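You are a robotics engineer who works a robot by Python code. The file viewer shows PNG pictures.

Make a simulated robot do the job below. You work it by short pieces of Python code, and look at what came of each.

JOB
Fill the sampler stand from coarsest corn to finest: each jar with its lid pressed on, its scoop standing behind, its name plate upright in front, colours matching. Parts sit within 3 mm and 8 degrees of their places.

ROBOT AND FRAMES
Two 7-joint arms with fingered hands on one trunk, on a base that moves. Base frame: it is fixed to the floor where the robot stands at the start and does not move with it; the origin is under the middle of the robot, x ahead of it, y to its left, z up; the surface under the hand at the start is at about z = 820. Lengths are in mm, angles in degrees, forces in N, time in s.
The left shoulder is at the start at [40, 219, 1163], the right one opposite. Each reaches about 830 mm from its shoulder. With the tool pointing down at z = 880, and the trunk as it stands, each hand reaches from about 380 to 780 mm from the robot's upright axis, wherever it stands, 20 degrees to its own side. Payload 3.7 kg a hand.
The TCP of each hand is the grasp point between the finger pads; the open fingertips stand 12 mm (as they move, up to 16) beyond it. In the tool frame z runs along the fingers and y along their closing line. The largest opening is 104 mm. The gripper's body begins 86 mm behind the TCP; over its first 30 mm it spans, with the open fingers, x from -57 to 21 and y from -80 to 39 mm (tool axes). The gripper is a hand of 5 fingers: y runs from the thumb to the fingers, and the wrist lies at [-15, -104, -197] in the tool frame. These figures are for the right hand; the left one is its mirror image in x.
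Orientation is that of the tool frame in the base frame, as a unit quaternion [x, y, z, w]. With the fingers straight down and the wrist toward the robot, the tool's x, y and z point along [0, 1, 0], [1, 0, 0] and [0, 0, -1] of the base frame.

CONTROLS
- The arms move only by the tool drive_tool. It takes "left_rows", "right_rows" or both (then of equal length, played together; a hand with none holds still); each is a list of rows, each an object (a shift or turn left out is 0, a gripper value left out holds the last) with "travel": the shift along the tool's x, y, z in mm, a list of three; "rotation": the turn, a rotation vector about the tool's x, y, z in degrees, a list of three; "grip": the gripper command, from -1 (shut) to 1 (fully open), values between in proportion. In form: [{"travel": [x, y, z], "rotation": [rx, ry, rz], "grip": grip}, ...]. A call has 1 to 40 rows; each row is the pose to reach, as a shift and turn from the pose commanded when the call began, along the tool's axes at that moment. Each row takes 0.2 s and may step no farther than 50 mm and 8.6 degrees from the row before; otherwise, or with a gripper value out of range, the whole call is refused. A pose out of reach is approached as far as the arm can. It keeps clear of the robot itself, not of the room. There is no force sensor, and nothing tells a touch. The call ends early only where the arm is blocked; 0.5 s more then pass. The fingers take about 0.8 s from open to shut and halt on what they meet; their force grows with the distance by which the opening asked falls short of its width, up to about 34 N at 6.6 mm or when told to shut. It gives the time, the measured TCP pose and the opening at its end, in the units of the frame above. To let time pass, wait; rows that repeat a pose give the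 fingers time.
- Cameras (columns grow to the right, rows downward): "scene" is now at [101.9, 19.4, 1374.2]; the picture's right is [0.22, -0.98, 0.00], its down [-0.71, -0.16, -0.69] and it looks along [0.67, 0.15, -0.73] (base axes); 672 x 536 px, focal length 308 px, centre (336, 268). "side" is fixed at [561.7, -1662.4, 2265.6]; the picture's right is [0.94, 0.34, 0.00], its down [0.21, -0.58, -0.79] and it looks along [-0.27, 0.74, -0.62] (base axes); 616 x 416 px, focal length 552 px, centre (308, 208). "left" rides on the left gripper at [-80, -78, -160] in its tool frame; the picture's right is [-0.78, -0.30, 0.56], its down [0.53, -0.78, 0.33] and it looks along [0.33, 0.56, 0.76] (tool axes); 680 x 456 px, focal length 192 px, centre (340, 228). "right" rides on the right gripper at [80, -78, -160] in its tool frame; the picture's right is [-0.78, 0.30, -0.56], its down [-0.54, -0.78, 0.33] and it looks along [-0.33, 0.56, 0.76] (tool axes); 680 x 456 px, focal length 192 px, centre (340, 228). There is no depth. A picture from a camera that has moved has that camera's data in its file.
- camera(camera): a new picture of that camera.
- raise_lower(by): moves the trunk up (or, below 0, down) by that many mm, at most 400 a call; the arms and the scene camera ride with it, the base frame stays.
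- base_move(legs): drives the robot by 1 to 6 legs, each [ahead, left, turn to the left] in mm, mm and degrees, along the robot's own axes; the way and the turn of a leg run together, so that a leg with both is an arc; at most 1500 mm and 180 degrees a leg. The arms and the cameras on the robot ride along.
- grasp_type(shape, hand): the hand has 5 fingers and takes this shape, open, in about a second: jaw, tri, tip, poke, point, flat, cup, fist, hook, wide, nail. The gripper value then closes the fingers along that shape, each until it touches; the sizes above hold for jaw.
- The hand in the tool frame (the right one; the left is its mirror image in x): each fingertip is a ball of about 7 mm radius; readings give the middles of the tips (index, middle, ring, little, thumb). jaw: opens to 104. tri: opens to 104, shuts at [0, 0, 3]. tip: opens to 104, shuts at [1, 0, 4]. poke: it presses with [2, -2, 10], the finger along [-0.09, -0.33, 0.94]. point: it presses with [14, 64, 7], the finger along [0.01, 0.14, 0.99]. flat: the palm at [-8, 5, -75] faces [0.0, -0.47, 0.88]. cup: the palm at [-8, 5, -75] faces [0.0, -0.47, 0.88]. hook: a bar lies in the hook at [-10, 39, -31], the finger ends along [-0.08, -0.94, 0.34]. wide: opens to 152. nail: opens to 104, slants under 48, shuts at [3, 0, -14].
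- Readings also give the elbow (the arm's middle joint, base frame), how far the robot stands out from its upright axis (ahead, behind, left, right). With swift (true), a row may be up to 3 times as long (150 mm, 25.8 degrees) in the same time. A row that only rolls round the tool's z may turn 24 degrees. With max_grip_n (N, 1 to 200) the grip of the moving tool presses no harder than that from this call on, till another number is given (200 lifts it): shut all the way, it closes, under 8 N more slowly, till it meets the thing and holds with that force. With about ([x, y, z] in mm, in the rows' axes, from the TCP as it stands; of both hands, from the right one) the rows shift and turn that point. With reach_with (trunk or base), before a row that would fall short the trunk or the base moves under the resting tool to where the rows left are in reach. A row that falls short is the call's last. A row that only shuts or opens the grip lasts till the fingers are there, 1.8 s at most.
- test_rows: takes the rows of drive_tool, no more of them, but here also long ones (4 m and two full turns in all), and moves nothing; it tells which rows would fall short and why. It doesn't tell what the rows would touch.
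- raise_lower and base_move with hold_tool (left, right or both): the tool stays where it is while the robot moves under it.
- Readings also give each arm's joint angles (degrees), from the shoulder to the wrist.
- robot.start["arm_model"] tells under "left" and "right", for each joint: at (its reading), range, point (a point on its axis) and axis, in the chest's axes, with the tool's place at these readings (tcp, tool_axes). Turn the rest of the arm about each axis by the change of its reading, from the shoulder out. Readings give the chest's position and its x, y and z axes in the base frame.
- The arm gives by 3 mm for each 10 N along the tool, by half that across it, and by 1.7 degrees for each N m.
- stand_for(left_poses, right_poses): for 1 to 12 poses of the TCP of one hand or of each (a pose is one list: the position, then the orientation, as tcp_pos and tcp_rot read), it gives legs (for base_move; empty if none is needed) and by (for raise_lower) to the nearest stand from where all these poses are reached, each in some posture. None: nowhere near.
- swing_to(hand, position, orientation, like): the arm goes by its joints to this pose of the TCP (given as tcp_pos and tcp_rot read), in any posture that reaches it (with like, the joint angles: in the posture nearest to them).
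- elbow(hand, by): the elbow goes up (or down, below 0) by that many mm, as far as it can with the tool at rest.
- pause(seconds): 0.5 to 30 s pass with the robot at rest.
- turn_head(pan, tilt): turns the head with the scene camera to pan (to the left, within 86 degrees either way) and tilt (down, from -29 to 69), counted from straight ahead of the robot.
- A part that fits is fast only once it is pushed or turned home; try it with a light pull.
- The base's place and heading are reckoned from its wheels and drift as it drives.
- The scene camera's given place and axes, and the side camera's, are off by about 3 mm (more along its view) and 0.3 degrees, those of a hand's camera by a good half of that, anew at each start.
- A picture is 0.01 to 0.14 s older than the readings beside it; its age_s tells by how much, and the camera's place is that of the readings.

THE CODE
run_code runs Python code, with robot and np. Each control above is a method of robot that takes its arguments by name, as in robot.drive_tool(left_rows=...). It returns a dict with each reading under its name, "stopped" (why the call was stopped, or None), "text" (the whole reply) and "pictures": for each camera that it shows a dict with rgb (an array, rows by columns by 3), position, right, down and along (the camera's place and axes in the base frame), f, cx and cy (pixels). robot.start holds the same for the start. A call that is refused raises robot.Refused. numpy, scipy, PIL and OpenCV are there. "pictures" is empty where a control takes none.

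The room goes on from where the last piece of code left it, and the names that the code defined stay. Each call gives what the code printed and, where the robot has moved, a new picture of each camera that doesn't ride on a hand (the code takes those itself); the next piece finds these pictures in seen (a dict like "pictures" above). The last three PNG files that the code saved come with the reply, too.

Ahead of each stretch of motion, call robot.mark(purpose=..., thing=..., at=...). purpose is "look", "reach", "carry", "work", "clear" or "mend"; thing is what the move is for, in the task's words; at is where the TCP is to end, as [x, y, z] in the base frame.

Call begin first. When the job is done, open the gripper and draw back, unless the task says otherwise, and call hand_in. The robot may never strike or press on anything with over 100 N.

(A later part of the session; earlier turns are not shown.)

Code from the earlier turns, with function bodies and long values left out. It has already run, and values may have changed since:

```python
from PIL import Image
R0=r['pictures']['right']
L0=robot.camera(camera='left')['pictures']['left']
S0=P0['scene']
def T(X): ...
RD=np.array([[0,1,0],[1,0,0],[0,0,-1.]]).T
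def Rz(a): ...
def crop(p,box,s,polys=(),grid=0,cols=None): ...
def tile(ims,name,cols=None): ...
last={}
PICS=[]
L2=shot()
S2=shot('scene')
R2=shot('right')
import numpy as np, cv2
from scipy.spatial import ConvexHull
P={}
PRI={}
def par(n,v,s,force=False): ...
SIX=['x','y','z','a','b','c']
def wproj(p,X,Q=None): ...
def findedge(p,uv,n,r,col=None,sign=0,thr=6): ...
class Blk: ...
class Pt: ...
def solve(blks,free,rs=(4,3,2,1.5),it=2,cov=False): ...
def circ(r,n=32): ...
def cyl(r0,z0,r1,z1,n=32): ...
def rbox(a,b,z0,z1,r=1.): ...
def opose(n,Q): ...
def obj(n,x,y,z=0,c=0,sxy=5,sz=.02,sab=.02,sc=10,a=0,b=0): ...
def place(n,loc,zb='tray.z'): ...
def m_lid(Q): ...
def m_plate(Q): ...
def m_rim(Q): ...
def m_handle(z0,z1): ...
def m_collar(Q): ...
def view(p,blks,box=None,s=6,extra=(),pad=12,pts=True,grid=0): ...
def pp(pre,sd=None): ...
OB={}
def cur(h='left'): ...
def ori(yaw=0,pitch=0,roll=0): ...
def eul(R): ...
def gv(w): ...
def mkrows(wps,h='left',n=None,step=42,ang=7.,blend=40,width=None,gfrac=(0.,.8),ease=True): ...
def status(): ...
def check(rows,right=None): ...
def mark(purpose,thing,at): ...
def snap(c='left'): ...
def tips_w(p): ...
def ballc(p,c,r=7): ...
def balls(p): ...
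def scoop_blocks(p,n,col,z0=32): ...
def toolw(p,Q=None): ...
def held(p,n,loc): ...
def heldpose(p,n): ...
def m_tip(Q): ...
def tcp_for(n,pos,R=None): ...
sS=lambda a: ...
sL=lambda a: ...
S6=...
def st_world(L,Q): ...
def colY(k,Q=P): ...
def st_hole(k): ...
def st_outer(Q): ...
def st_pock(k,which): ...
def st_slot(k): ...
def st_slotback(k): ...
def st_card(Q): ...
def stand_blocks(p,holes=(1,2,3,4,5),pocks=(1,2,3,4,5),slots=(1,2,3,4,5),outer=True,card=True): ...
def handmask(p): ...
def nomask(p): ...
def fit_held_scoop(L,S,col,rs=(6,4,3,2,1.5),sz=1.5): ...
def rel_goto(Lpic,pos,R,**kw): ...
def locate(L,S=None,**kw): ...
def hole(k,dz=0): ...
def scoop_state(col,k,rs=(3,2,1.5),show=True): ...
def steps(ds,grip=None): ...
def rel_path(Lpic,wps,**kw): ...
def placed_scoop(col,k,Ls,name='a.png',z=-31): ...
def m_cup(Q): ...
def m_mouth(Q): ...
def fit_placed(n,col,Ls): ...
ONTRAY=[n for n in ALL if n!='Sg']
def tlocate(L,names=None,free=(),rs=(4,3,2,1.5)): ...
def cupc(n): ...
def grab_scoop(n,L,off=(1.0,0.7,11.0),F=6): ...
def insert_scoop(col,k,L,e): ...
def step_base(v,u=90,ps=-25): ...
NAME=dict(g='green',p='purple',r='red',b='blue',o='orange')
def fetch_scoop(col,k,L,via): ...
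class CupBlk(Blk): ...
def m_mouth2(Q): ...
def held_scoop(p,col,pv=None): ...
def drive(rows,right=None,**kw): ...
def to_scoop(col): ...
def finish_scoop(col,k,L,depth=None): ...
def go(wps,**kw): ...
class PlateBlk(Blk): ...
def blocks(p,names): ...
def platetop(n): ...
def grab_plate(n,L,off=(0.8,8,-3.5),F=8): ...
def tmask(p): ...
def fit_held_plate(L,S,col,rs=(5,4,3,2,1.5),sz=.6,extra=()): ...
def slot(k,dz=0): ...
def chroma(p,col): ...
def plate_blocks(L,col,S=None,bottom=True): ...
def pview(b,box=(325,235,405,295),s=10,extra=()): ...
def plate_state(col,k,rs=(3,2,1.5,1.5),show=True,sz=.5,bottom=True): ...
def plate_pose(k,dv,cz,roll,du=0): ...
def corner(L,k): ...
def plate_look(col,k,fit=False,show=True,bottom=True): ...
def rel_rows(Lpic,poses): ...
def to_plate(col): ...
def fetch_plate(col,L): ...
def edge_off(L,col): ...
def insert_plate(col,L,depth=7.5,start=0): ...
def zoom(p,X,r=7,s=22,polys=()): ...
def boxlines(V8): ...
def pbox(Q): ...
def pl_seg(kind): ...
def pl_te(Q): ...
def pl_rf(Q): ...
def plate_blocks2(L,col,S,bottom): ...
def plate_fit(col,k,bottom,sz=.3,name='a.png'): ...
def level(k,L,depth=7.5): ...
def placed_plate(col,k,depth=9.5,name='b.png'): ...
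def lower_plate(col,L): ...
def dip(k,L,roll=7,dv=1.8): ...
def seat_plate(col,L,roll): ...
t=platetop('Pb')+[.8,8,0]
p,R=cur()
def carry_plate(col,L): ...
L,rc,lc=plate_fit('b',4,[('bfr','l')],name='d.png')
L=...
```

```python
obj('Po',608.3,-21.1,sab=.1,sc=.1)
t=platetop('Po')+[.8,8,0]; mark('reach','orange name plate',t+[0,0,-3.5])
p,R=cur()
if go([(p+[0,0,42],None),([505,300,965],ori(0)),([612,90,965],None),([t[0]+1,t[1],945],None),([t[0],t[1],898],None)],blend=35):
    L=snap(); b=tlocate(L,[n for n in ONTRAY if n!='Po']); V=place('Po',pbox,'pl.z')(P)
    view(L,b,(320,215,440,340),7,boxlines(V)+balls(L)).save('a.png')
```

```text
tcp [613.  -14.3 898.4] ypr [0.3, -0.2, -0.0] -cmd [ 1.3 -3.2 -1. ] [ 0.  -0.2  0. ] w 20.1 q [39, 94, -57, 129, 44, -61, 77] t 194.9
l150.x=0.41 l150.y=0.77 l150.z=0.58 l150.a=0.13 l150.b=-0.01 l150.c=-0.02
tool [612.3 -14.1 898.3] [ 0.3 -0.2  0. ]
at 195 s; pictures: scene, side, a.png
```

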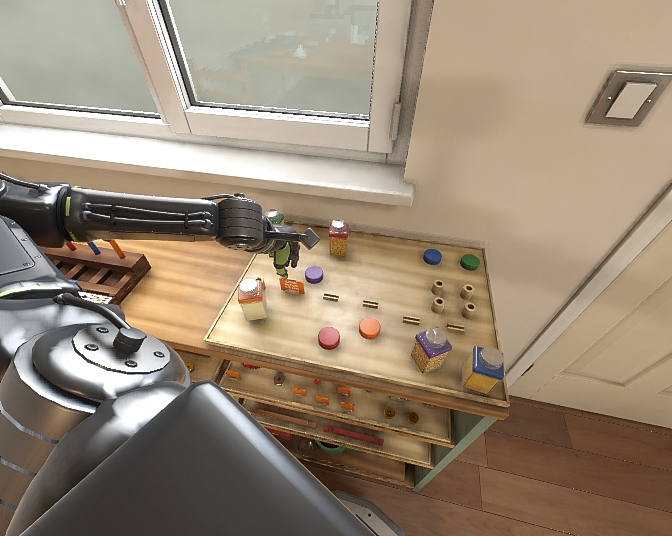

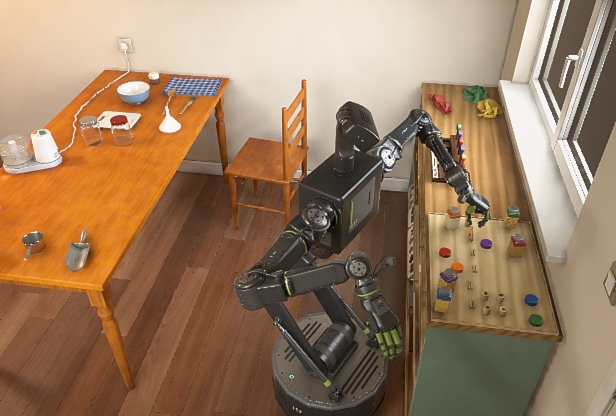

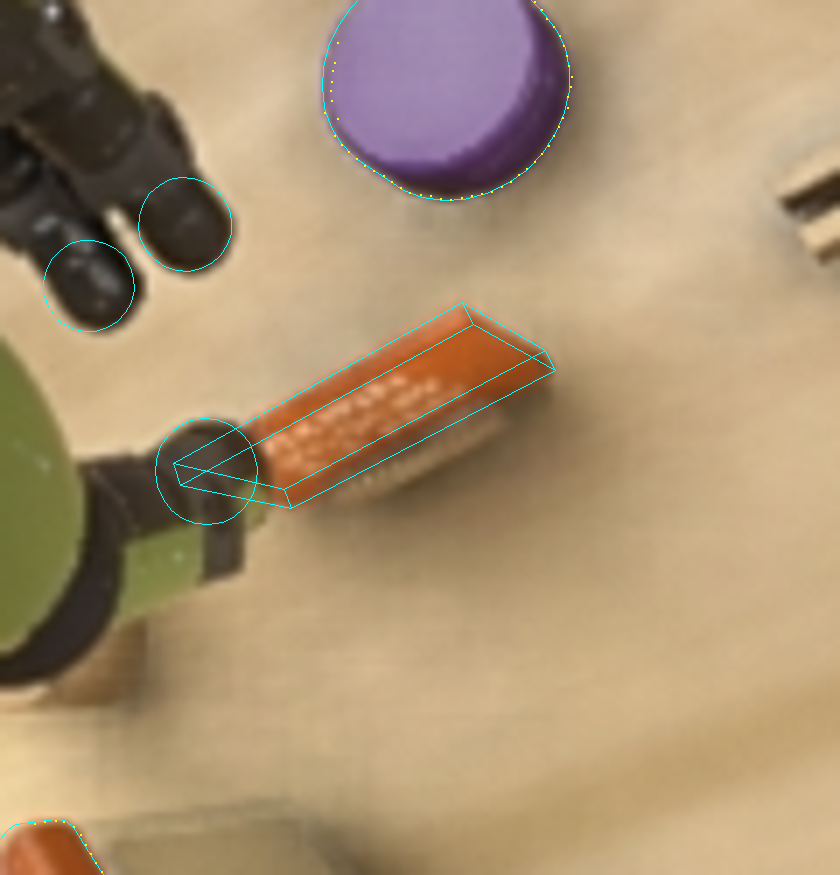

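```python
OB['Po']=[]
L=fetch_plate('o',L)
if L is not None and abs(P['H.c'])<10 and abs(P['H.a'])<8: L=carry_plate('o',L)
```

```text
tcp [608.7 -11.3 861.6] ypr [0.3, 0.1, 0.1] -cmd [ 0.5 -1.2 -0.5] [ 0.2 -0.2  0.3] w 20.1 q [36, 92, -61, 127, 36, -58, 82] t 196.1
l151.x=0.81 l151.y=0.56 l151.z=-0.45 l151.a=0.13 l151.b=-0.07 l151.c=-0.05
tool [609.4 -11.5 861.2] [ 0.2 -0.1  0.1]
err [-0.3 -1.6 -0.2]
tcp [607.9 -12.3 863.2] ypr [0.3, 0.1, 0.1] -cmd [-0.1 -0.6  1.3] [ 0.2 -0.2  0.3] w 2.3 q [36, 92, -61, 127, 36, -58, 82] t 197.7
[[-9.8, 5.4, 4.0], [7.7, 5.5, 2.3], [25.4, -7.1, -60.1], [34.9, -8.4, -66.2], [0.0, -8.3, 2.3]]
l152.x=1.21 l152.y=0.12 l152.z=-0.29 l152.a=0.22 l152.b=-0.08 l152.c=0.01
tool [608.3 -13.1 861.3] [ 0.3 -0.1  0.1]
H.x=0.01 H.y=-8.05 H.z=-35.19 H.a=0.00 H.b=0.00 H.c=0.00
tcp [608.9 -11.3 894.8] ypr [0.0, 0.3, -0.1] -cmd [ 0.8  0.2 -2.1] [ 0. -0.  0.] w 2.2 q [38, 95, -57, 129, 43, -60, 78] t 198.9
l153.x=0.25 l153.y=-0.55 l153.z=-1.25 l153.a=0.16 l153.b=-0.08 l153.c=-0.04
tool [607.7 -12.1 895.8] [0.  0.  0.1]
H.x=-1.49(0.28) H.y=-7.00(0.49) H.z=-35.17(0.60) H.a=-1.09(0.90) H.b=4.00(0.36) H.c=-3.14(0.71)
tcp [492.8 392.4 903. ] ypr [3.8, -4.7, 7.2] -cmd [ 0.4 -2.3 -0.4] [ 0.  -0.   0.3] w 2.2 q [26, 126, -103, 91, 64, 25, 48] t 202.8
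l154.x=-0.55 l154.y=0.65 l154.z=-0.37 l154.a=-0.02 l154.b=-0.03 l154.c=-0.01
H.x=-2.30(0.46) H.y=-7.47(0.42) H.z=-34.39(0.56) H.a=-0.23(0.58) H.b=5.16(0.61) H.c=-1.80(0.68)
right corner [1.62, -0.56, 14.63] left corner [0.1, -0.97, 21.2]
at 203 s; pictures: scene, side, c.png
```

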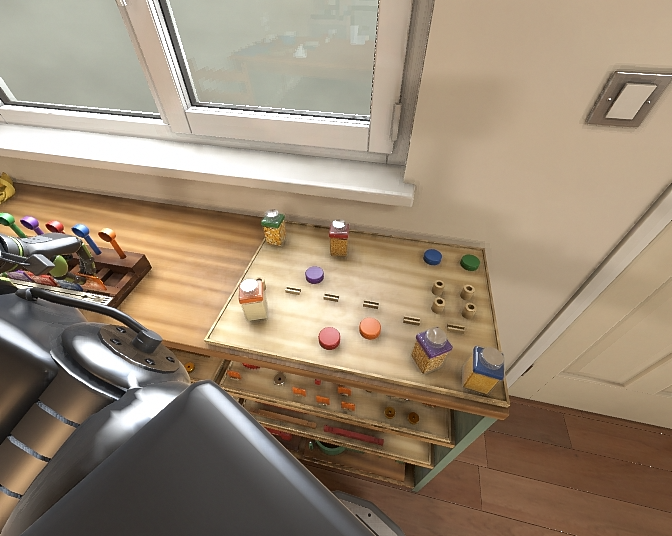

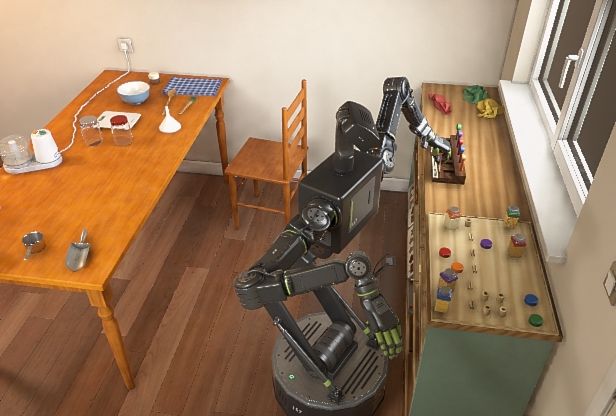

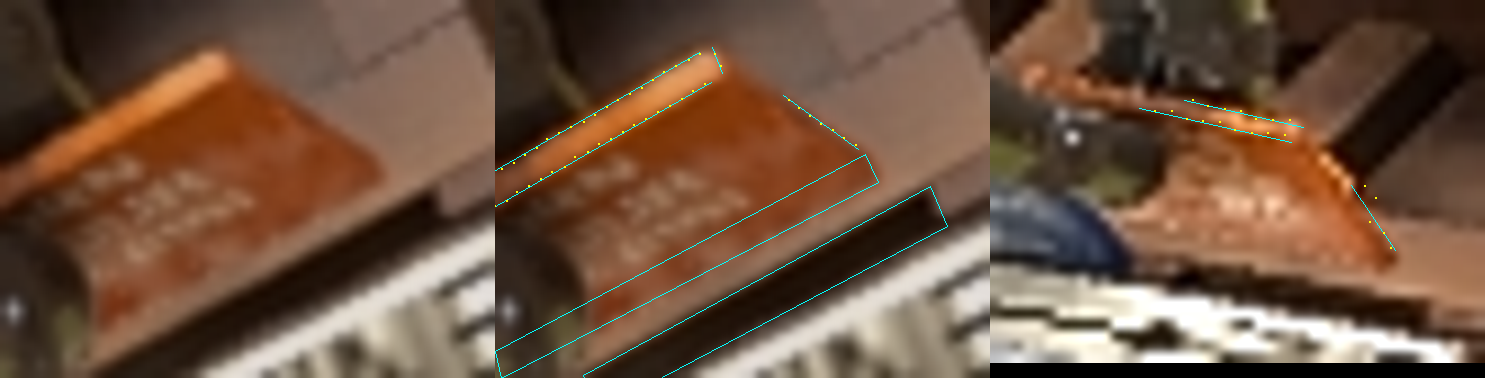

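```python
L,rc,lc=lower_plate('o',L)
Image.open('a.png').save('d.png')
if abs(rc[0]+.4)<1.2 and abs(lc[0]-rc[0])<1.5 and abs(rc[1]-1.5)<1.8: L,ok=seat_plate('o',L,7)
```

```text
tcp [490.3 394.6 890.8] ypr [2.0, -5.6, 7.1] -cmd [-0.8 -1.9 -1.1] [-0.2 -0.5  0.1] w 2.2 q [28, 124, -106, 90, 64, 27, 46] t 203.9
l156.x=-0.50 l156.y=-1.05 l156.z=-0.88 l156.a=0.17 l156.b=-0.04 l156.c=0.07
H.x=-2.93(0.26) H.y=-7.75(0.35) H.z=-34.34(0.29) H.a=-0.65(0.51) H.b=6.08(0.33) H.c=-2.10(0.64)
right corner [-1.52, 1.96, 3.66] left corner [-1.03, 1.63, 9.74]
tcp [493.  393.5 883. ] ypr [2.4, -5.7, 8.3] -cmd [ 0.6 -0.7 -1.3] [ 0.2 -0.1  0.1] w 2.2 q [32, 124, -107, 91, 66, 24, 42] t 204.8
l158.x=-0.28 l158.y=0.76 l158.z=0.07 l158.a=0.03 l158.b=-0.04 l158.c=0.09
H.x=-3.14(0.41) H.y=-7.60(0.42) H.z=-34.35(0.29) H.a=-0.23(0.57) H.b=6.31(0.60) H.c=-2.03(0.63)
right corner [0.24, 0.51, -4.6] left corner [0.04, -0.0, 2.94]
tcp [492.7 396.  874.7] ypr [2.5, -6.2, 0.3] -cmd [ 0.8 -2.8 -1.2] [-0. -0. -0.] w 2.2 q [26, 119, -110, 82, 62, 37, 56] t 205.9
l160.x=-1.20 l160.y=-0.11 l160.z=0.51 l160.a=0.00 l160.b=-0.08 l160.c=0.04
H.x=-3.30(0.40) H.y=-8.10(0.46) H.z=-34.35(0.29) H.a=-0.81(0.63) H.b=6.21(0.59) H.c=-2.19(0.66)
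right corner [-0.89, -0.71, -9.19] left corner [-0.47, -0.71, -9.94]
tcp [492.5 396.1 874.9] ypr [2.5, -6.2, 0.5] -cmd [ 0.5 -2.7 -1. ] [ 0.2 -0.  -0. ] w 21.6 q [26, 119, -110, 82, 62, 37, 55] t 207.2
l162.x=-1.26 l162.y=-0.17 l162.z=0.56 l162.a=-0.00 l162.b=-0.08 l162.c=0.04
Po.x=493.72(0.42) Po.y=389.94(0.33) Po.z=838.22(1.17) Po.a=0.17(0.28) Po.b=1.99(1.06) Po.c=0.32(0.53)
depth 11.9
at 207 s; pictures: scene, side, c.png, a.png, b.png
```

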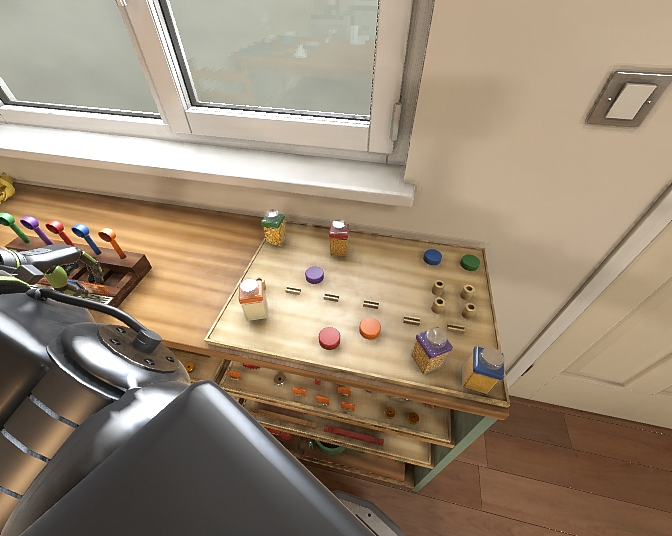

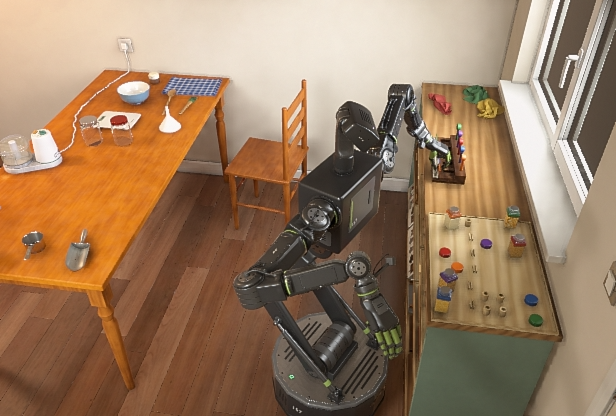

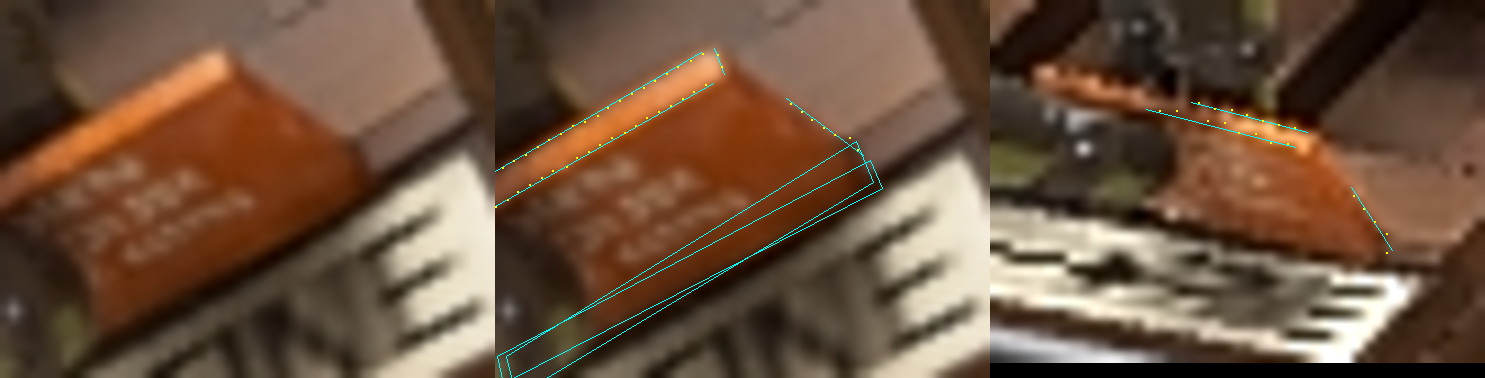

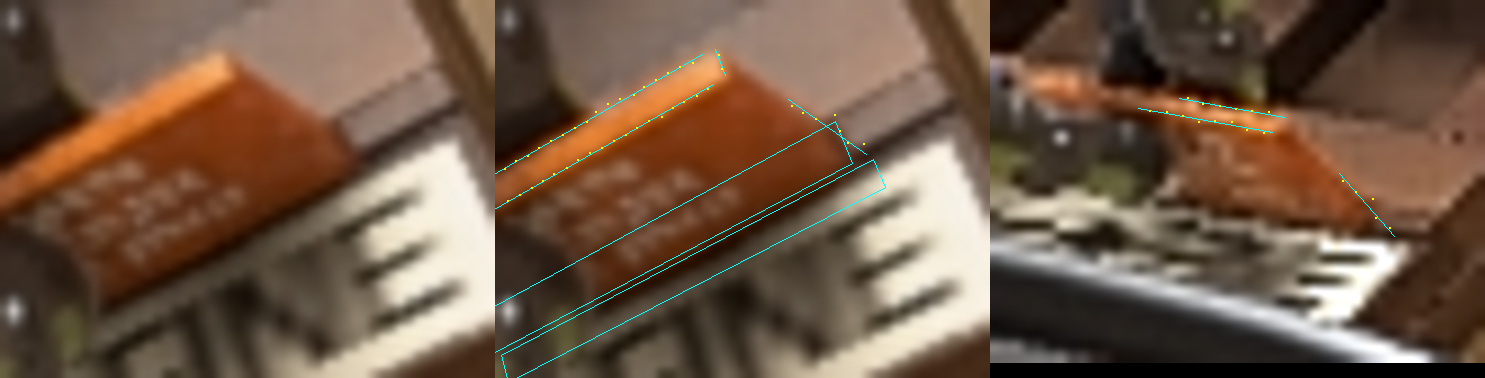

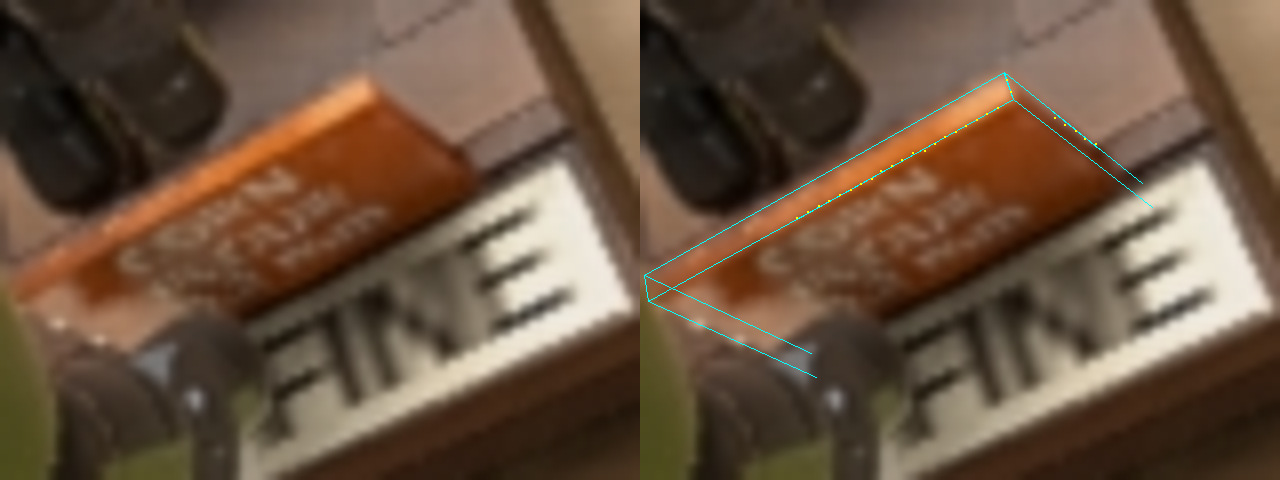

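```python
def lidc(n): return np.array([P[n+'.x'],P[n+'.y'],P['tray.z']])
c=lidc('Lg'); mark('reach','green lid',c+[0,0,13.3])
p,R=cur()
w=[(p+[0,0,42],None),([520,270,960],ori(0)),([640,60,975],ori(-5)),([690,-250,955],ori(-20)),(c+[-5,5,85],ori(-20)),(c+[0,0,50],None)]
rows=mkrows(w,step=46,blend=40,width=60,gfrac=(.3,.8)); t=robot.test_rows(left_rows=rows+mkrows([(c+[0,0,13],ori(-20))],n=1)[-1:])['text']; print(t[:300])
if t.startswith('every'):
    drive(rows); L=snap(); ONTRAY=[n for n in ONTRAY if n[0] in 'LJ']; b=tlocate(L); view(L,b,(300,200,440,340),4,balls(L)).save('a.png'); print(last['left_fingertips'],T(last['left_elbow']))
```

```text
left hand would fall short: row 19, 20, 21, 22, 23, 24, 25 (row 19: joint 1, 2 at its end (1 is at the shoulder); short by 28.0 mm and 0.0 degrees; another posture of the arm reaches the last pose; with reach_with the robot looks for a place from which the rows are in reach)
left fingertips at the l
at 207 s; pictures: scene, side
```

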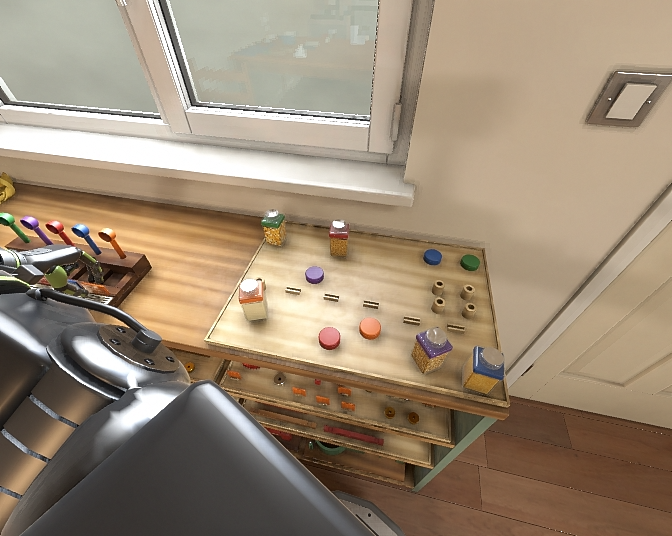

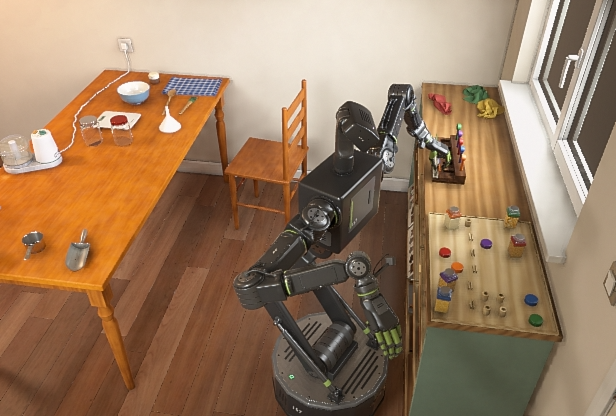

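```python
p,R=cur(); print(T(last['left_elbow']))
V={}
V['a']=[(p+[0,0,42],None),([500,320,960],ori(2)),([615,90,978],ori(0)),([615,-100,960],ori(0)),([690,-300,950],ori(-10)),(c+[-5,5,85],ori(-20)),(c+[0,0,50],None)]
V['b']=[(p+[0,0,42],None),([520,300,1000],ori(0)),([640,200,1010],ori(0)),([680,-50,1010],ori(0)),([720,-300,960],ori(-10)),(c+[-5,5,85],ori(-20)),(c+[0,0,50],None)]
V['c']=[(p+[0,0,42],None),([520,270,950],ori(10)),([680,120,960],ori(20)),([690,-250,955],ori(0)),(c+[-5,5,85],ori(-20)),(c+[0,0,50],None)]
V['d']=[(p+[0,0,42],None),([520,270,950],ori(0)),([680,120,960],ori(-20)),([690,-250,955],ori(-20)),(c+[-5,5,85],ori(-20)),(c+[0,0,50],None)]
for k,w in V.items():
    rows=mkrows(w,step=46,blend=40); print(k,len(rows),robot.test_rows(left_rows=rows+mkrows([(c+[0,0,13],ori(-20))],n=1)[-1:])['text'].split('\n')[0][:220])
```

```text
[ 282.3  240.3 1285. ]
a 25 left hand would fall short: row 19, 20, 21, 22, 23, 24, 25, 26 (row 19: joint 1, 2 at its end (1 is at the shoulder); short by 4.0 mm and 0.0 degrees; another posture of the arm reaches the last pose; with reach_with the
b 26 left hand would fall short: row 12, 13, 14, 15, 16, 17, 18, 19, 20, 21, 22, 23, 24, 25, 26, 27 (row 12: joint 2, 7 at its end (1 is at the shoulder); short by 44.0 mm and 0.0 degrees; another posture of the arm reaches t
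c 25 every row is in reach
d 25 left hand would fall short: row 20, 21, 22, 23, 24, 25, 26 (row 20: joint 1, 2 at its end (1 is at the shoulder); short by 30.0 mm and 0.0 degrees; another posture of the arm reaches the last pose; with reach_with the ro
at 207 s; pictures: scene, side
```

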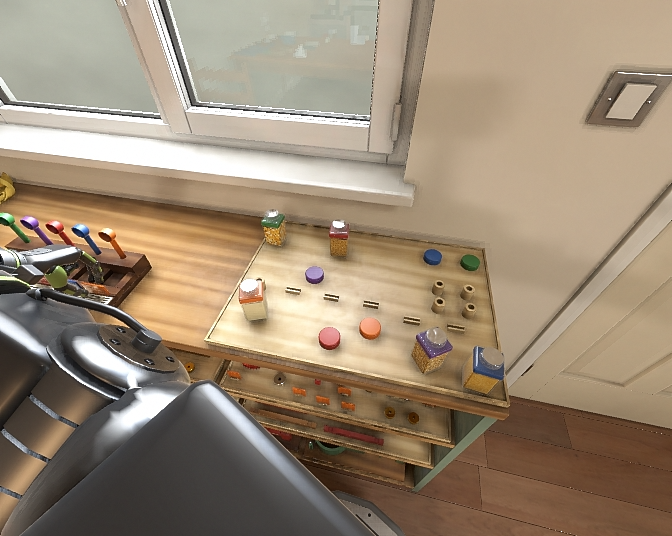

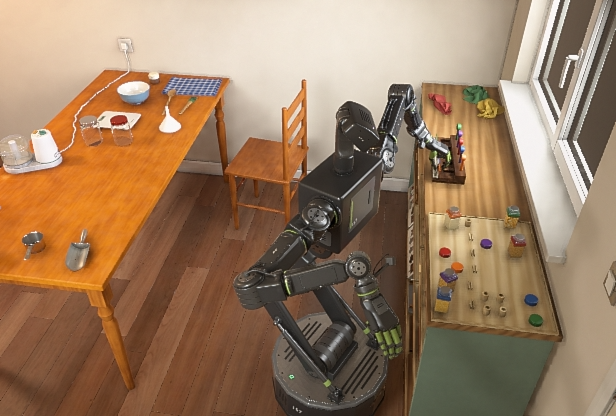

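```python
r=drive(mkrows(V['c'],step=46,blend=40,width=60,gfrac=(.3,.8)))
L=snap(); ONTRAY=[n for n in ONTRAY if n[0] in 'LJ']; b=tlocate(L); view(L,b,(300,200,440,340),4,balls(L)).save('a.png'); print(last['left_fingertips'],T(last['left_elbow']))
```

```text
tcp [ 789.  -420.1  881. ] ypr [-19.8, 0.0, -0.2] -cmd [1.1 0.  1.8] [-0.   0.   0.2] w 58.9 q [67, 7, -48, 44, 27, -65, 34] t 213.5
l164.x=0.31 l164.y=2.05 l164.z=0.69 l164.a=-0.13 l164.b=0.00 l164.c=0.05
tool [ 788.8 -420.2  879. ] [-19.9   0.1  -0.2]
[[-9.2, 36.8, 4.6], [8.1, 36.5, 4.7], [25.4, -6.5, -55.4], [35.7, -8.2, -61.9], [0.3, -38.3, 3.0]] [ 501.7 -148.  1053.5]
at 214 s; pictures: scene, side, a.png
```

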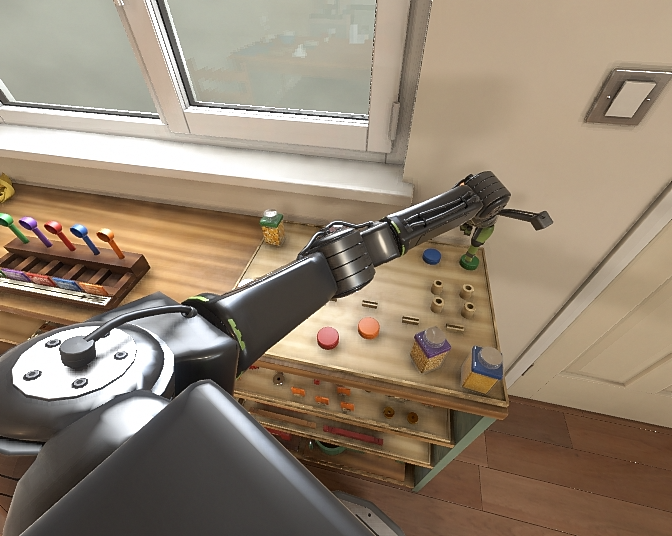

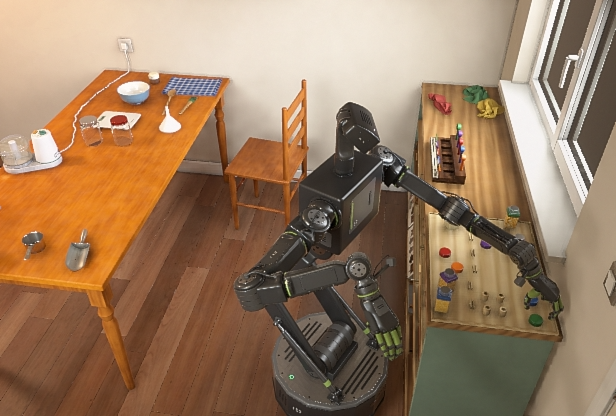

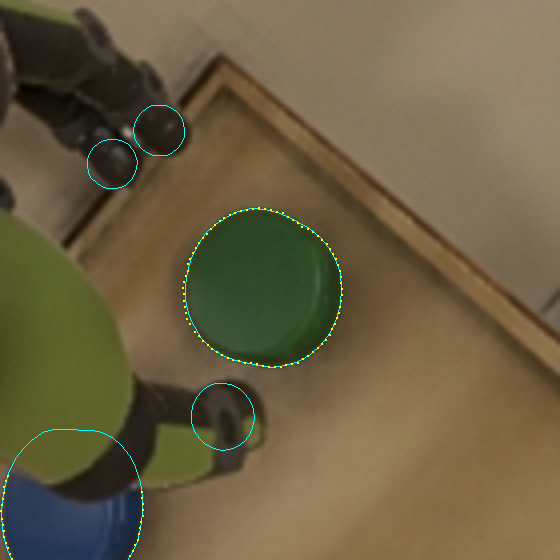

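```python
def m_lidtop(Q): return np.c_[circ(Q['lid.r']-1.2,32),np.full(32,Q['lid.h'])]
def fit_held_lid(L,col,S=None,sz=.6,rs=(3,2,1.5,1.2),sab=4):
    for n,s in zip(SIX,(2,2,sz,sab,sab,.01)): PRI['H.'+n]=(P['H.'+n],s)
    Lm=dict(L); m=np.zeros((456,680),'u1'); tw,Rw=toolw(L); tp=L['tips']
    for a,b_,r in [(tp[0]+[0,5,-20],tp[0],9),(tp[1]+[0,8,-20],tp[1],9),(tp[4]+[0,-6,-30],tp[4],13)]:
        uv=wproj(L,np.array([a,b_],float)@Rw.T+tw); cv2.line(m,tuple(int(x) for x in uv[0]),tuple(int(x) for x in uv[1]),1,2*r)
    cv2.fillPoly(m,[np.array([[250,200],[305,200],[308,243],[325,257],[337,285],[335,320],[250,320]])],1)
    Lm['mask']=m>0; b=[Blk(Lm,held(L,'H',m_lid),'hull',col=col,sig=.4)]
    if S is not None: b.append(Blk(S,held(L,'H',m_lid),'hull',col=col,sig=.6))
    sd=solve(b,lambda k:k.startswith('H.'),rs=rs); pp('H.',sd); return b
def grab_lid(col,L,yaw,F=30):
    n='L'+col; tlocate(L,free=(n,)); tgt=lidc(n)+[0,0,14]+Rz(yaw)@[0.3,0.3,0]
    drive(rel_goto(L,tgt,ori(yaw),n=4))
    L=snap(); tlocate(L); e=tgt-toolw(L)[0]; print('err',e)
    if np.abs(e).max()>4: return None
    rows=steps([e]) if np.abs(e).max()>1 else []
    rows.append(dict(rows[-1] if rows else {},grip=-1.0))
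    drive(rows,max_grip_n=F); print(last['left_fingertips'])
    L2_=snap(); ONTRAY.remove(n); tlocate(L2_); tw,Rw=toolw(L2_); U=Rw@RD.T
    obj('H',0,0,(U.T@(lidc(n)-tw))[2]); b=fit_held_lid(L2_,col,sz=.3,sab=.3)
    mark('carry',NAME[col]+' lid',lidc('J'+col)+[0,0,95])
    drive(mkrows([(cur()[0]+[0,0,30],None)],n=3)); print(last['left_fingertips'])
    L3_=snap(); S=snap('scene'); tlocate(L3_); b3=fit_held_lid(L3_,col)
    tile([view(b[0].p,b,(315,230,390,305),7),view(b3[0].p,b3,(315,230,390,305),7),crop(L3_,(315,230,390,305),7)],'a.png'); return L3_
L=grab_lid('g',L,-20)
```

```text
l164.x=0.14 l164.y=2.25 l164.z=1.02 l164.a=-0.13 l164.b=-0.00 l164.c=0.01
Lg.x=787.98 Lg.y=-422.71 Lg.z=0.00 Lg.a=0.00 Lg.b=-0.00 Lg.c=-0.00
tool [ 788.9 -419.9  878.8] [-19.8   0.1  -0.2]
tcp [ 788.  -423.9  839.4] ypr [-20.0, -0.2, -0.0] -cmd [ 0.6 -1.3 -1.2] [-0.1 -0.1  0.1] w 58.9 q [65, 5, -49, 39, 25, -60, 34] t 214.7
l165.x=-0.01 l165.y=0.83 l165.z=0.62 l165.a=-0.03 l165.b=0.02 l165.c=-0.10
tool [ 787.7 -423.1  839.1] [-19.9  -0.2  -0. ]
err [0.7 0.5 1. ]
tcp [ 789.6 -422.7  840.6] ypr [-20.0, -0.2, -0.0] -cmd [ 1.5 -0.5 -1. ] [-0.1 -0.1  0.1] w 36.9 q [65, 5, -49, 39, 25, -60, 34] t 216.2
[[-8.1, 24.2, 4.5], [8.9, 22.5, 3.2], [25.2, -7.4, -56.9], [36.3, -8.1, -62.7], [0.4, -27.0, 2.8]]
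l166.x=-0.20 l166.y=1.00 l166.z=0.34 l166.a=-0.04 l166.b=0.02 l166.c=-0.02
tool [ 788.3 -422.8  840.7] [-19.9  -0.2   0. ]
H.x=-0.14(0.20) H.y=0.48(0.15) H.z=-14.56(0.30) H.a=0.04(0.30) H.b=0.04(0.30) H.c=-0.00(0.01)
tcp [ 789.  -423.1  872.2] ypr [-20.0, -0.2, -0.0] -cmd [ 0.8 -0.9  0.6] [-0.1 -0.1  0.1] w 30.5 q [67, 6, -48, 43, 26, -64, 34] t 217.3
[[-9.8, 23.6, 3.8], [9.7, 24.3, 3.7], [24.8, -5.6, -63.8], [35.7, -6.2, -69.8], [0.1, -25.7, 2.0]]
l167.x=0.10 l167.y=0.81 l167.z=-0.57 l167.a=-0.07 l167.b=0.00 l167.c=-0.01
tool [ 788.4 -422.6  870.3] [-19.9  -0.2  -0. ]
H.x=0.53(0.62) H.y=1.15(0.38) H.z=-14.57(0.59) H.a=1.08(2.07) H.b=3.49(2.76) H.c=0.00(0.01)
at 217 s; pictures: scene, side, a.png
```

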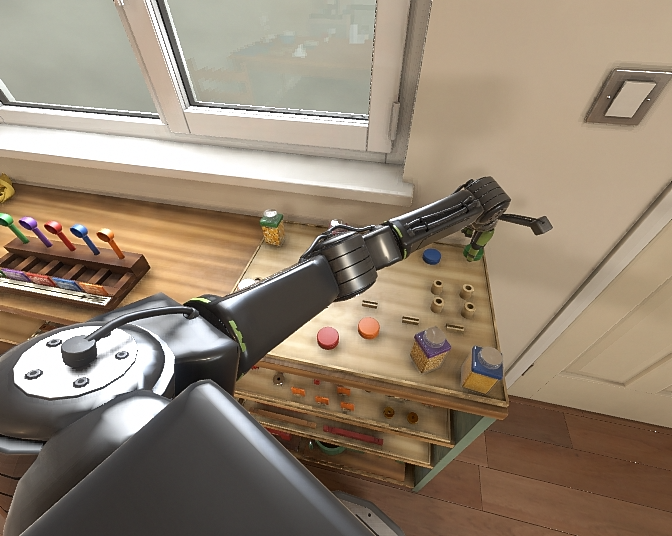

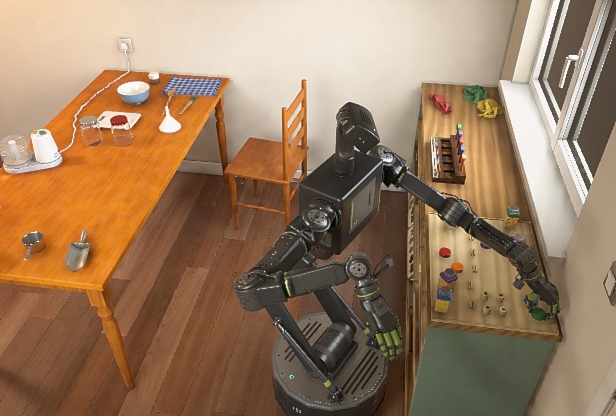

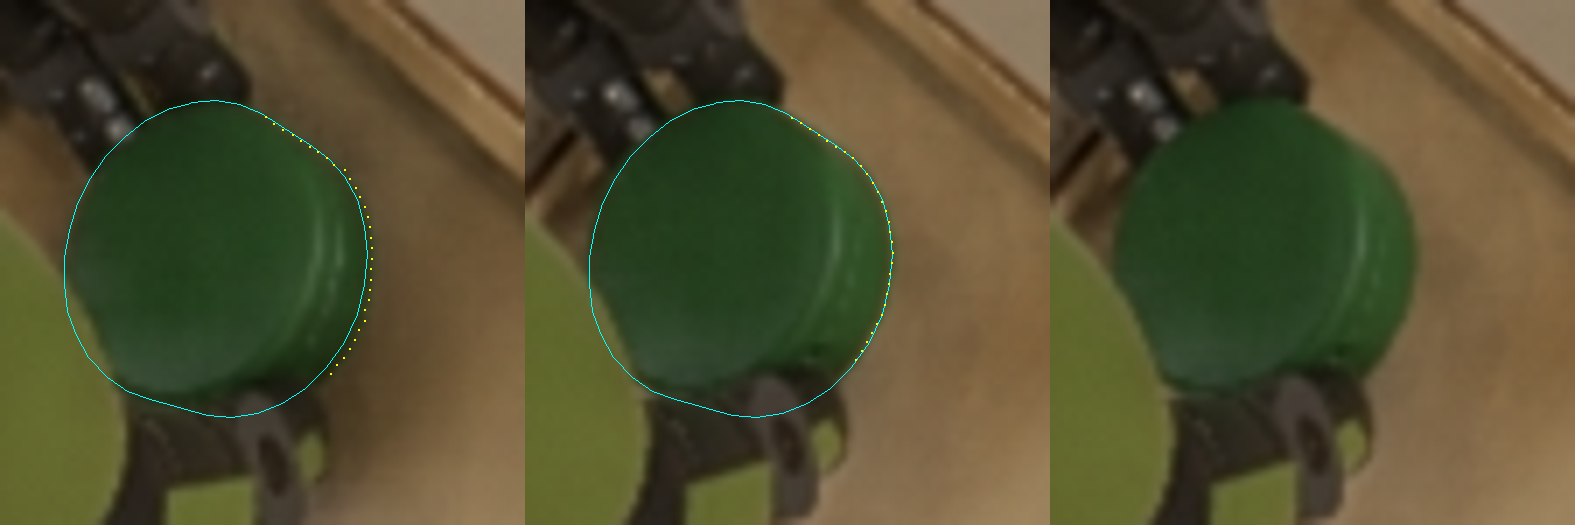

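```python
par('nk.r',18,1.5);par('nk.z',93.5,2);par('ct.w',42,2);par('ct.z0',3,2)
def m_neck(Q): return np.c_[circ(Q['nk.r'],32),np.full(32,Q['nk.z'])]
def m_body(Q): return rbox(Q['col.w'],Q['col.w'],0,Q['col.z0'],3)
def m_cont(Q): return rbox(Q['ct.w'],Q['ct.w'],Q['ct.z0'],Q['col.z0'],1.5)
views=[(PICS[23],'Jo'),(PICS[24],'Jo'),(PICS[23],'Jg'),(L2,'Jr'),(L2,'Jp'),(R0,'Jo'),(R0,'Jg'),(R0,'Jr'),(R2,'Jp'),(R2,'Jb'),(L0,'Jo'),(L0,'Jg'),(S2,'Jp'),(S2,'Jb'),(S0,'Jb'),(S0,'Jp'),(S6,'Jb'),(S6,'Jp'),(PICS[38],'Jp'),(PICS[150],'Jo')]
bb=[]
for q,n in views:
    if 'mask' not in q and q['cam']=='left': q['mask']=handmask(q)
    bb+=[Blk(q,place(n,m_neck),'hull',thr=20,sig=.6),Blk(q,place(n,m_collar),'hull',col=n[1])]
sd=solve(bb,lambda k:k.split('.')[0] in('nk','col','Jo','Jg','Jr','Jp','Jb'),rs=(2.5,2,1.5,1.2)); pp('nk',sd); pp('col',sd)
for n in ('Jo','Jg','Jr','Jp','Jb'): pp(n+'.')
ims=[]
for i,s in ((0,4.2),(2,7),(12,7),(4,3.6)):
    q,n=views[i]; b=bb[2*i:2*i+2]+[Blk(q,place(n,m_body),'hull')]; b[-1].i=[]; ims.append(view(q,b,None,s,pad=5))
tile(ims,'a.png')
```

```text
nk.r=16.73(0.03) nk.z=93.13(0.08)
col.w=45.81(0.07) col.z0=66.28(0.11) col.z1=76.68(0.14)
Jo.x=534.49 Jo.y=36.77 Jo.z=-0.01 Jo.a=-0.00 Jo.b=0.00 Jo.c=23.38
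Jg.x=767.56 Jg.y=78.12 Jg.z=-0.00 Jg.a=0.00 Jg.b=-0.00 Jg.c=-2.05
Jr.x=763.56 Jr.y=-95.11 Jr.z=0.00 Jr.a=0.00 Jr.b=-0.00 Jr.c=7.73
Jp.x=498.14 Jp.y=-322.36 Jp.z=0.01 Jp.a=-0.00 Jp.b=-0.00 Jp.c=34.88
Jb.x=478.75 Jb.y=-411.31 Jb.z=0.00 Jb.a=0.00 Jb.b=-0.00 Jb.c=-6.75
at 217 s; pictures: a.png
```

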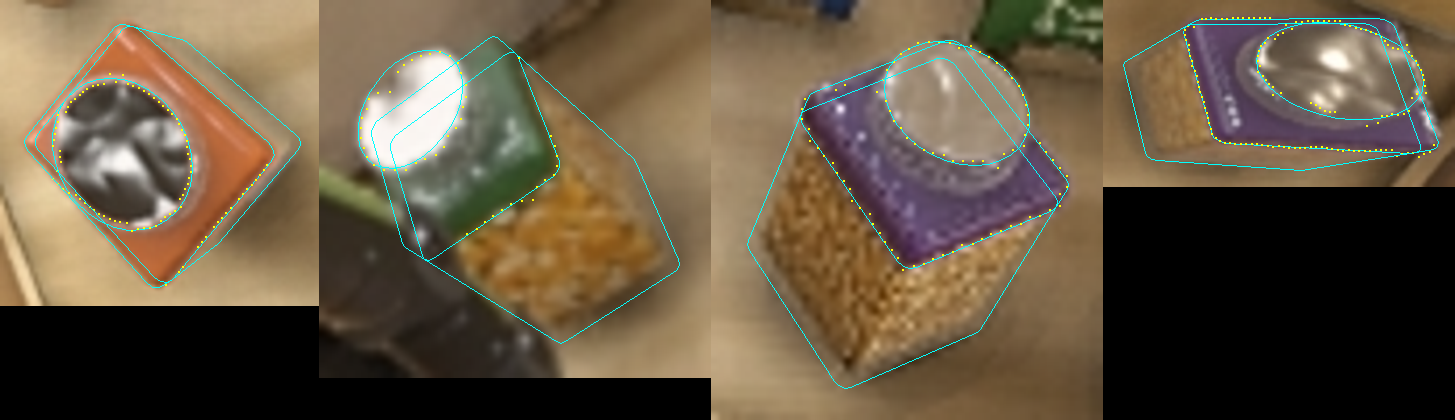

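```python
for k in 'ogrpb': OB['J'+k]=[(place('J'+k,m_collar),'hull')]
def lid_mask(L):
    m=np.zeros((456,680),'u1'); tw,Rw=toolw(L); tp=L['tips']
    uv=wproj(L,np.array([tp[4]+[0,-8,-30],tp[4]+[0,0,3]],float)@Rw.T+tw); cv2.line(m,tuple(int(x) for x in uv[0]),tuple(int(x) for x in uv[1]),1,21)
    cv2.fillPoly(m,[np.array([[250,245],[305,247],[322,264],[334,284],[335,320],[250,320]])],1); return m>0
def fit_held_lid(L,col,S=None,sz=.6,rs=(3,2,1.5,1.2),sab=2.5):
    for n,s in zip(SIX,(2,2,sz,sab,sab,.01)): PRI['H.'+n]=(P['H.'+n],s)
    Lc=chroma(L,col); Lc['mask']=lid_mask(L); b=[Blk(Lc,held(L,'H',m_lid),'hull',sign=-1,thr=3,sig=.5)]
    if S is not None: b.append(Blk(S,held(L,'H',m_lid),'hull',col=col,sig=.6))
    sd=solve(b,lambda k:k.startswith('H.'),rs=rs); pp('H.',sd); return b
P['H.a']=0;P['H.b']=1.5
b=fit_held_lid(L,'g'); im0=view(b[0].p,b,(315,230,390,305),6)
def necktop(n,dz=0): return np.array([P[n+'.x'],P[n+'.y'],P['tray.z']+P['nk.z']+dz])
def lid_pose(n,dz,yaw,d=(0,0)): return tcp_for('H',necktop(n,dz)+[d[0],d[1],0],Rz(yaw))
pos,R=lid_pose('Jg',22,58); p=toolw(L)[0]
rows=rel_path(L,[(p+[-10,5,35],ori(-20)),([700,-290,965],ori(0)),([715,0,972],R),(pos+[-10,-8,8],R),(pos,R)],step=46,blend=40)
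t=robot.test_rows(left_rows=rows)['text']; print(t[:200])
def jar_look(col,fitlid=True):
    n='J'+col; L=snap(); S=snap('scene'); b=tlocate(L,[x for x in ONTRAY if x!=n],rs=(3,2,1.5))
    bs=blocks(S,[x for x in ONTRAY if x!=n]); solve(bs,lambda k:k.split('.')[0]==S['nm'],rs=(3,2,1.5))
    return L,S
if t.startswith('every'):
    drive(rows); L,S=jar_look('g'); print(L['tips'][[0,1,4]].tolist())
    b=[Blk(L,place('Jg',f),'hull') for f in (m_collar,m_neck,m_body)]+[Blk(L,held(L,'H',m_lid),'hull')]
    for x in b: x.i=[]
    c=wproj(S,necktop('Jg')).astype(int)
    tile([im0,view(L,b,(315,230,420,320),6),crop(L,(315,230,420,320),6)],'a.png'); crop(S,(c[0]-30,c[1]-40,c[0]+30,c[1]+30),7).save('b.png')
```

```text
H.x=0.91(0.38) H.y=1.50(0.30) H.z=-14.57(0.55) H.a=1.99(1.26) H.b=3.05(1.26) H.c=-0.00(0.01)
every row is in reach
left fingertips at the last pose, as now bent (base frame): [[756.0, 249.0, 955.0], [738.0, 257.0, 954.0], [710.0, 231.0, 1020.0], [699.0, 235.0, 1026.0], [730.0, 207.0, 954.0]]
tcp [768.9  75.3 957.4] ypr [57.9, -3.2, 1.7] -cmd [ 0.4 -1.1 -0.8] [0.1 0.  0.2] w 30.3 q [55, 66, -46, 87, 35, -101, 90] t 222.0
l169.x=-1.85 l169.y=-2.49 l169.z=0.42 l169.a=-0.70 l169.b=-0.07 l169.c=-0.32
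tool [769.1  76.  958.3] [58.5 -2.9  1.4]
[[-8.7, 22.4, 4.1], [9.2, 23.0, 3.1], [0.2, -25.2, 3.4]]
at 222 s; pictures: scene, side, a.png, b.png
```

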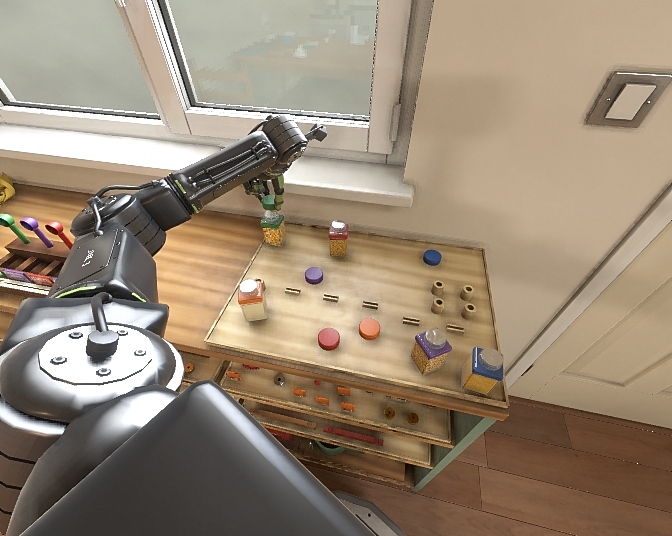

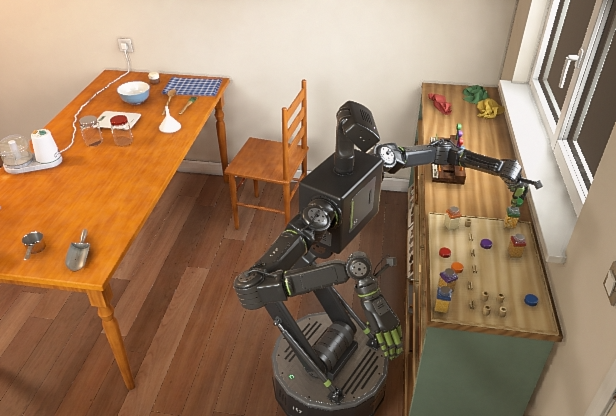

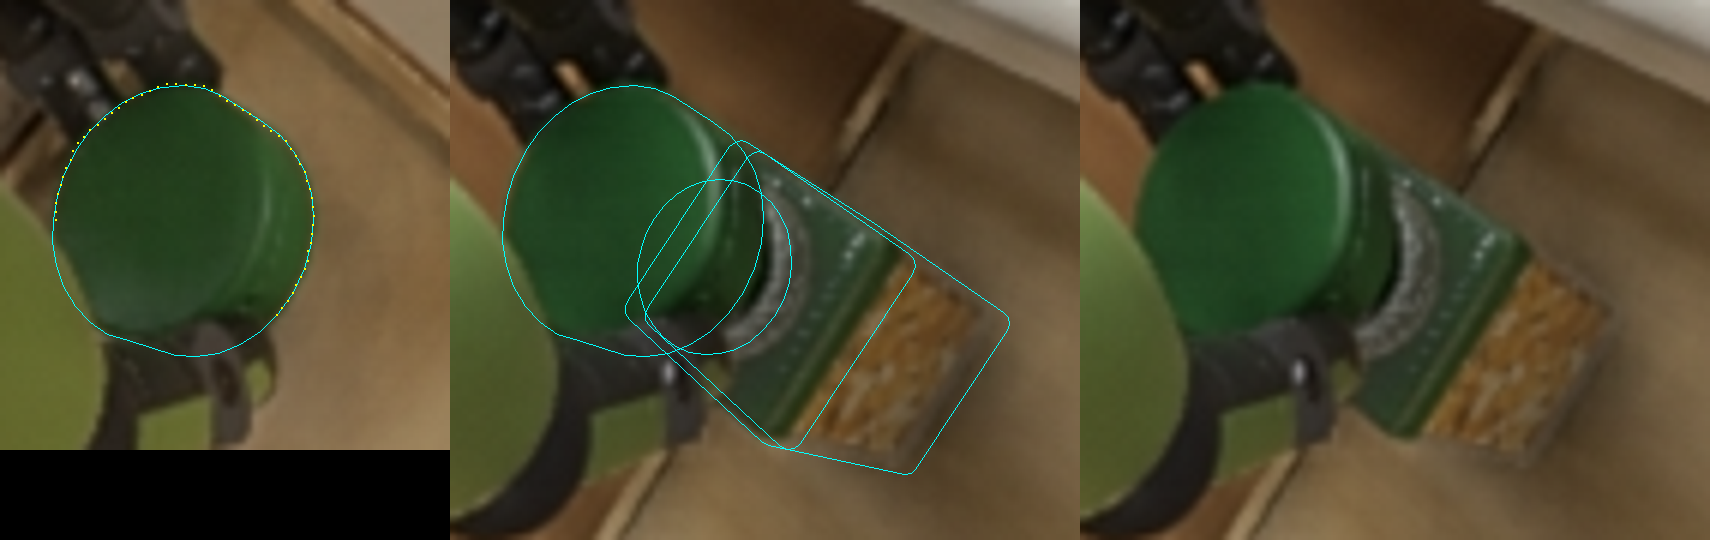

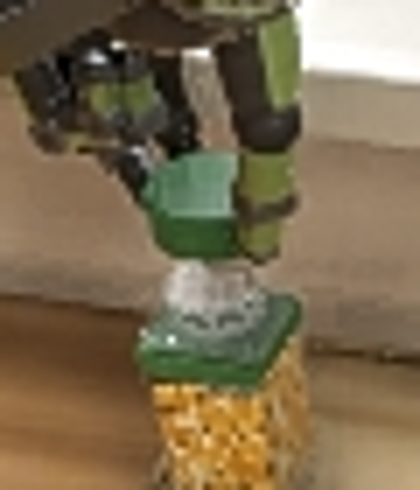

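```python
def hullmask(p,V,grow=2):
    m=np.zeros(p['rgb'].shape[:2],'u1'); uv=wproj(p,V); h=ConvexHull(uv).vertices
    cv2.fillPoly(m,[np.round(uv[h]-.5).astype(np.int32)],1); return cv2.dilate(m,np.ones((2*grow+1,2*grow+1),'u1'))>0
def lid_on_jar(col,L,S,name='a.png',sz=.7,sab=1.2,rs=(4,3,2,1.5,1.2),lidfree=True):
    n='J'+col
    for k in SIX: P[L['nm']+'.'+k]=0
    for k,s in zip(SIX,(1,1,sz,sab,sab,.01)): PRI['H.'+k]=(P['H.'+k],s)
    Vl=held(L,'H',m_lid)(P); Vc=place(n,m_collar)(P)
    Lj=chroma(L,col); Lj['mask']=lid_mask(L)|handmask(L)|hullmask(L,Vl,2)
    Ll=chroma(L,col); Ll['mask']=lid_mask(L)|hullmask(L,Vc,3)
    Sj=dict(S); Sj['mask']=hullmask(S,Vl,1)|hullmask(S,place(n,m_neck)(P),1)
    tw,Rw=toolw(L); tp=L['tips']; fm=np.zeros(S['rgb'].shape[:2],bool)
    for i in (0,1,4): fm|=hullmask(S,np.concatenate([(tp[i]+d+cyl(8,-7,8,7,8))@Rw.T+tw for d in ([0,0,0],[0,6 if i<4 else -6,-30])]),0) if (i==4 or col in 'x') else False
    Sl=dict(S); Sl['mask']=fm|hullmask(S,Vc,0); Sj['mask']|=fm
    b=[Blk(Lj,place(n,m_collar),'hull',sign=-1,thr=4,sig=.4),Blk(Ll,held(L,'H',m_lid),'hull',sign=-1,thr=3,sig=.5),Blk(Sj,place(n,m_collar),'hull',col=col,sig=.5),Blk(Sl,held(L,'H',m_lid),'hull',col=col,sig=.6)]
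    b+=blocks(S,[x for x in ONTRAY if x!=n])
    sd=solve(b,lambda k:k.split('.')[0] in(L['nm'],S['nm'])+(('H',) if lidfree else ()),rs=rs); pp('H.',sd); pp(L['nm']+'.',sd)
    t,R=heldpose(L,'H'); e=t-necktop(n); print('lid-neck',e.round(2).tolist(),'ypr',eul(R@RD),'tool z',round(toolw(L)[0][2],1))
    if name:
        c=wproj(S,necktop(n)).astype(int); ring=[np.r_[place(n,m_neck)(P),place(n,m_neck)(P)[:1]]]
        cp=lambda q,bs:[type('B',(),dict(p=q,fn=staticmethod(x.fn),kind=x.kind,i=x.i,e=getattr(x,'e',None)))() for x in bs]
        tile([view(L,cp(L,b[:2]),(315,230,415,315),7,ring),view(S,cp(S,b[2:4]),(c[0]-24,c[1]-26,c[0]+24,c[1]+24),11,ring)],name)
    return e
e=lid_on_jar('g',L,S)
```

```text
H.x=0.84(0.35) H.y=0.95(0.31) H.z=-14.22(0.51) H.a=1.80(1.03) H.b=2.94(1.06) H.c=0.00(0.01)
l169.x=0.16(0.48) l169.y=1.44(0.47) l169.z=-1.68(0.61) l169.a=-0.11(0.11) l169.b=0.02(0.11) l169.c=0.03(0.11)
lid-neck [1.3, -3.69, 24.14] ypr [57.9 -0.   0.1] tool z 957.6
at 222 s; pictures: a.png
```

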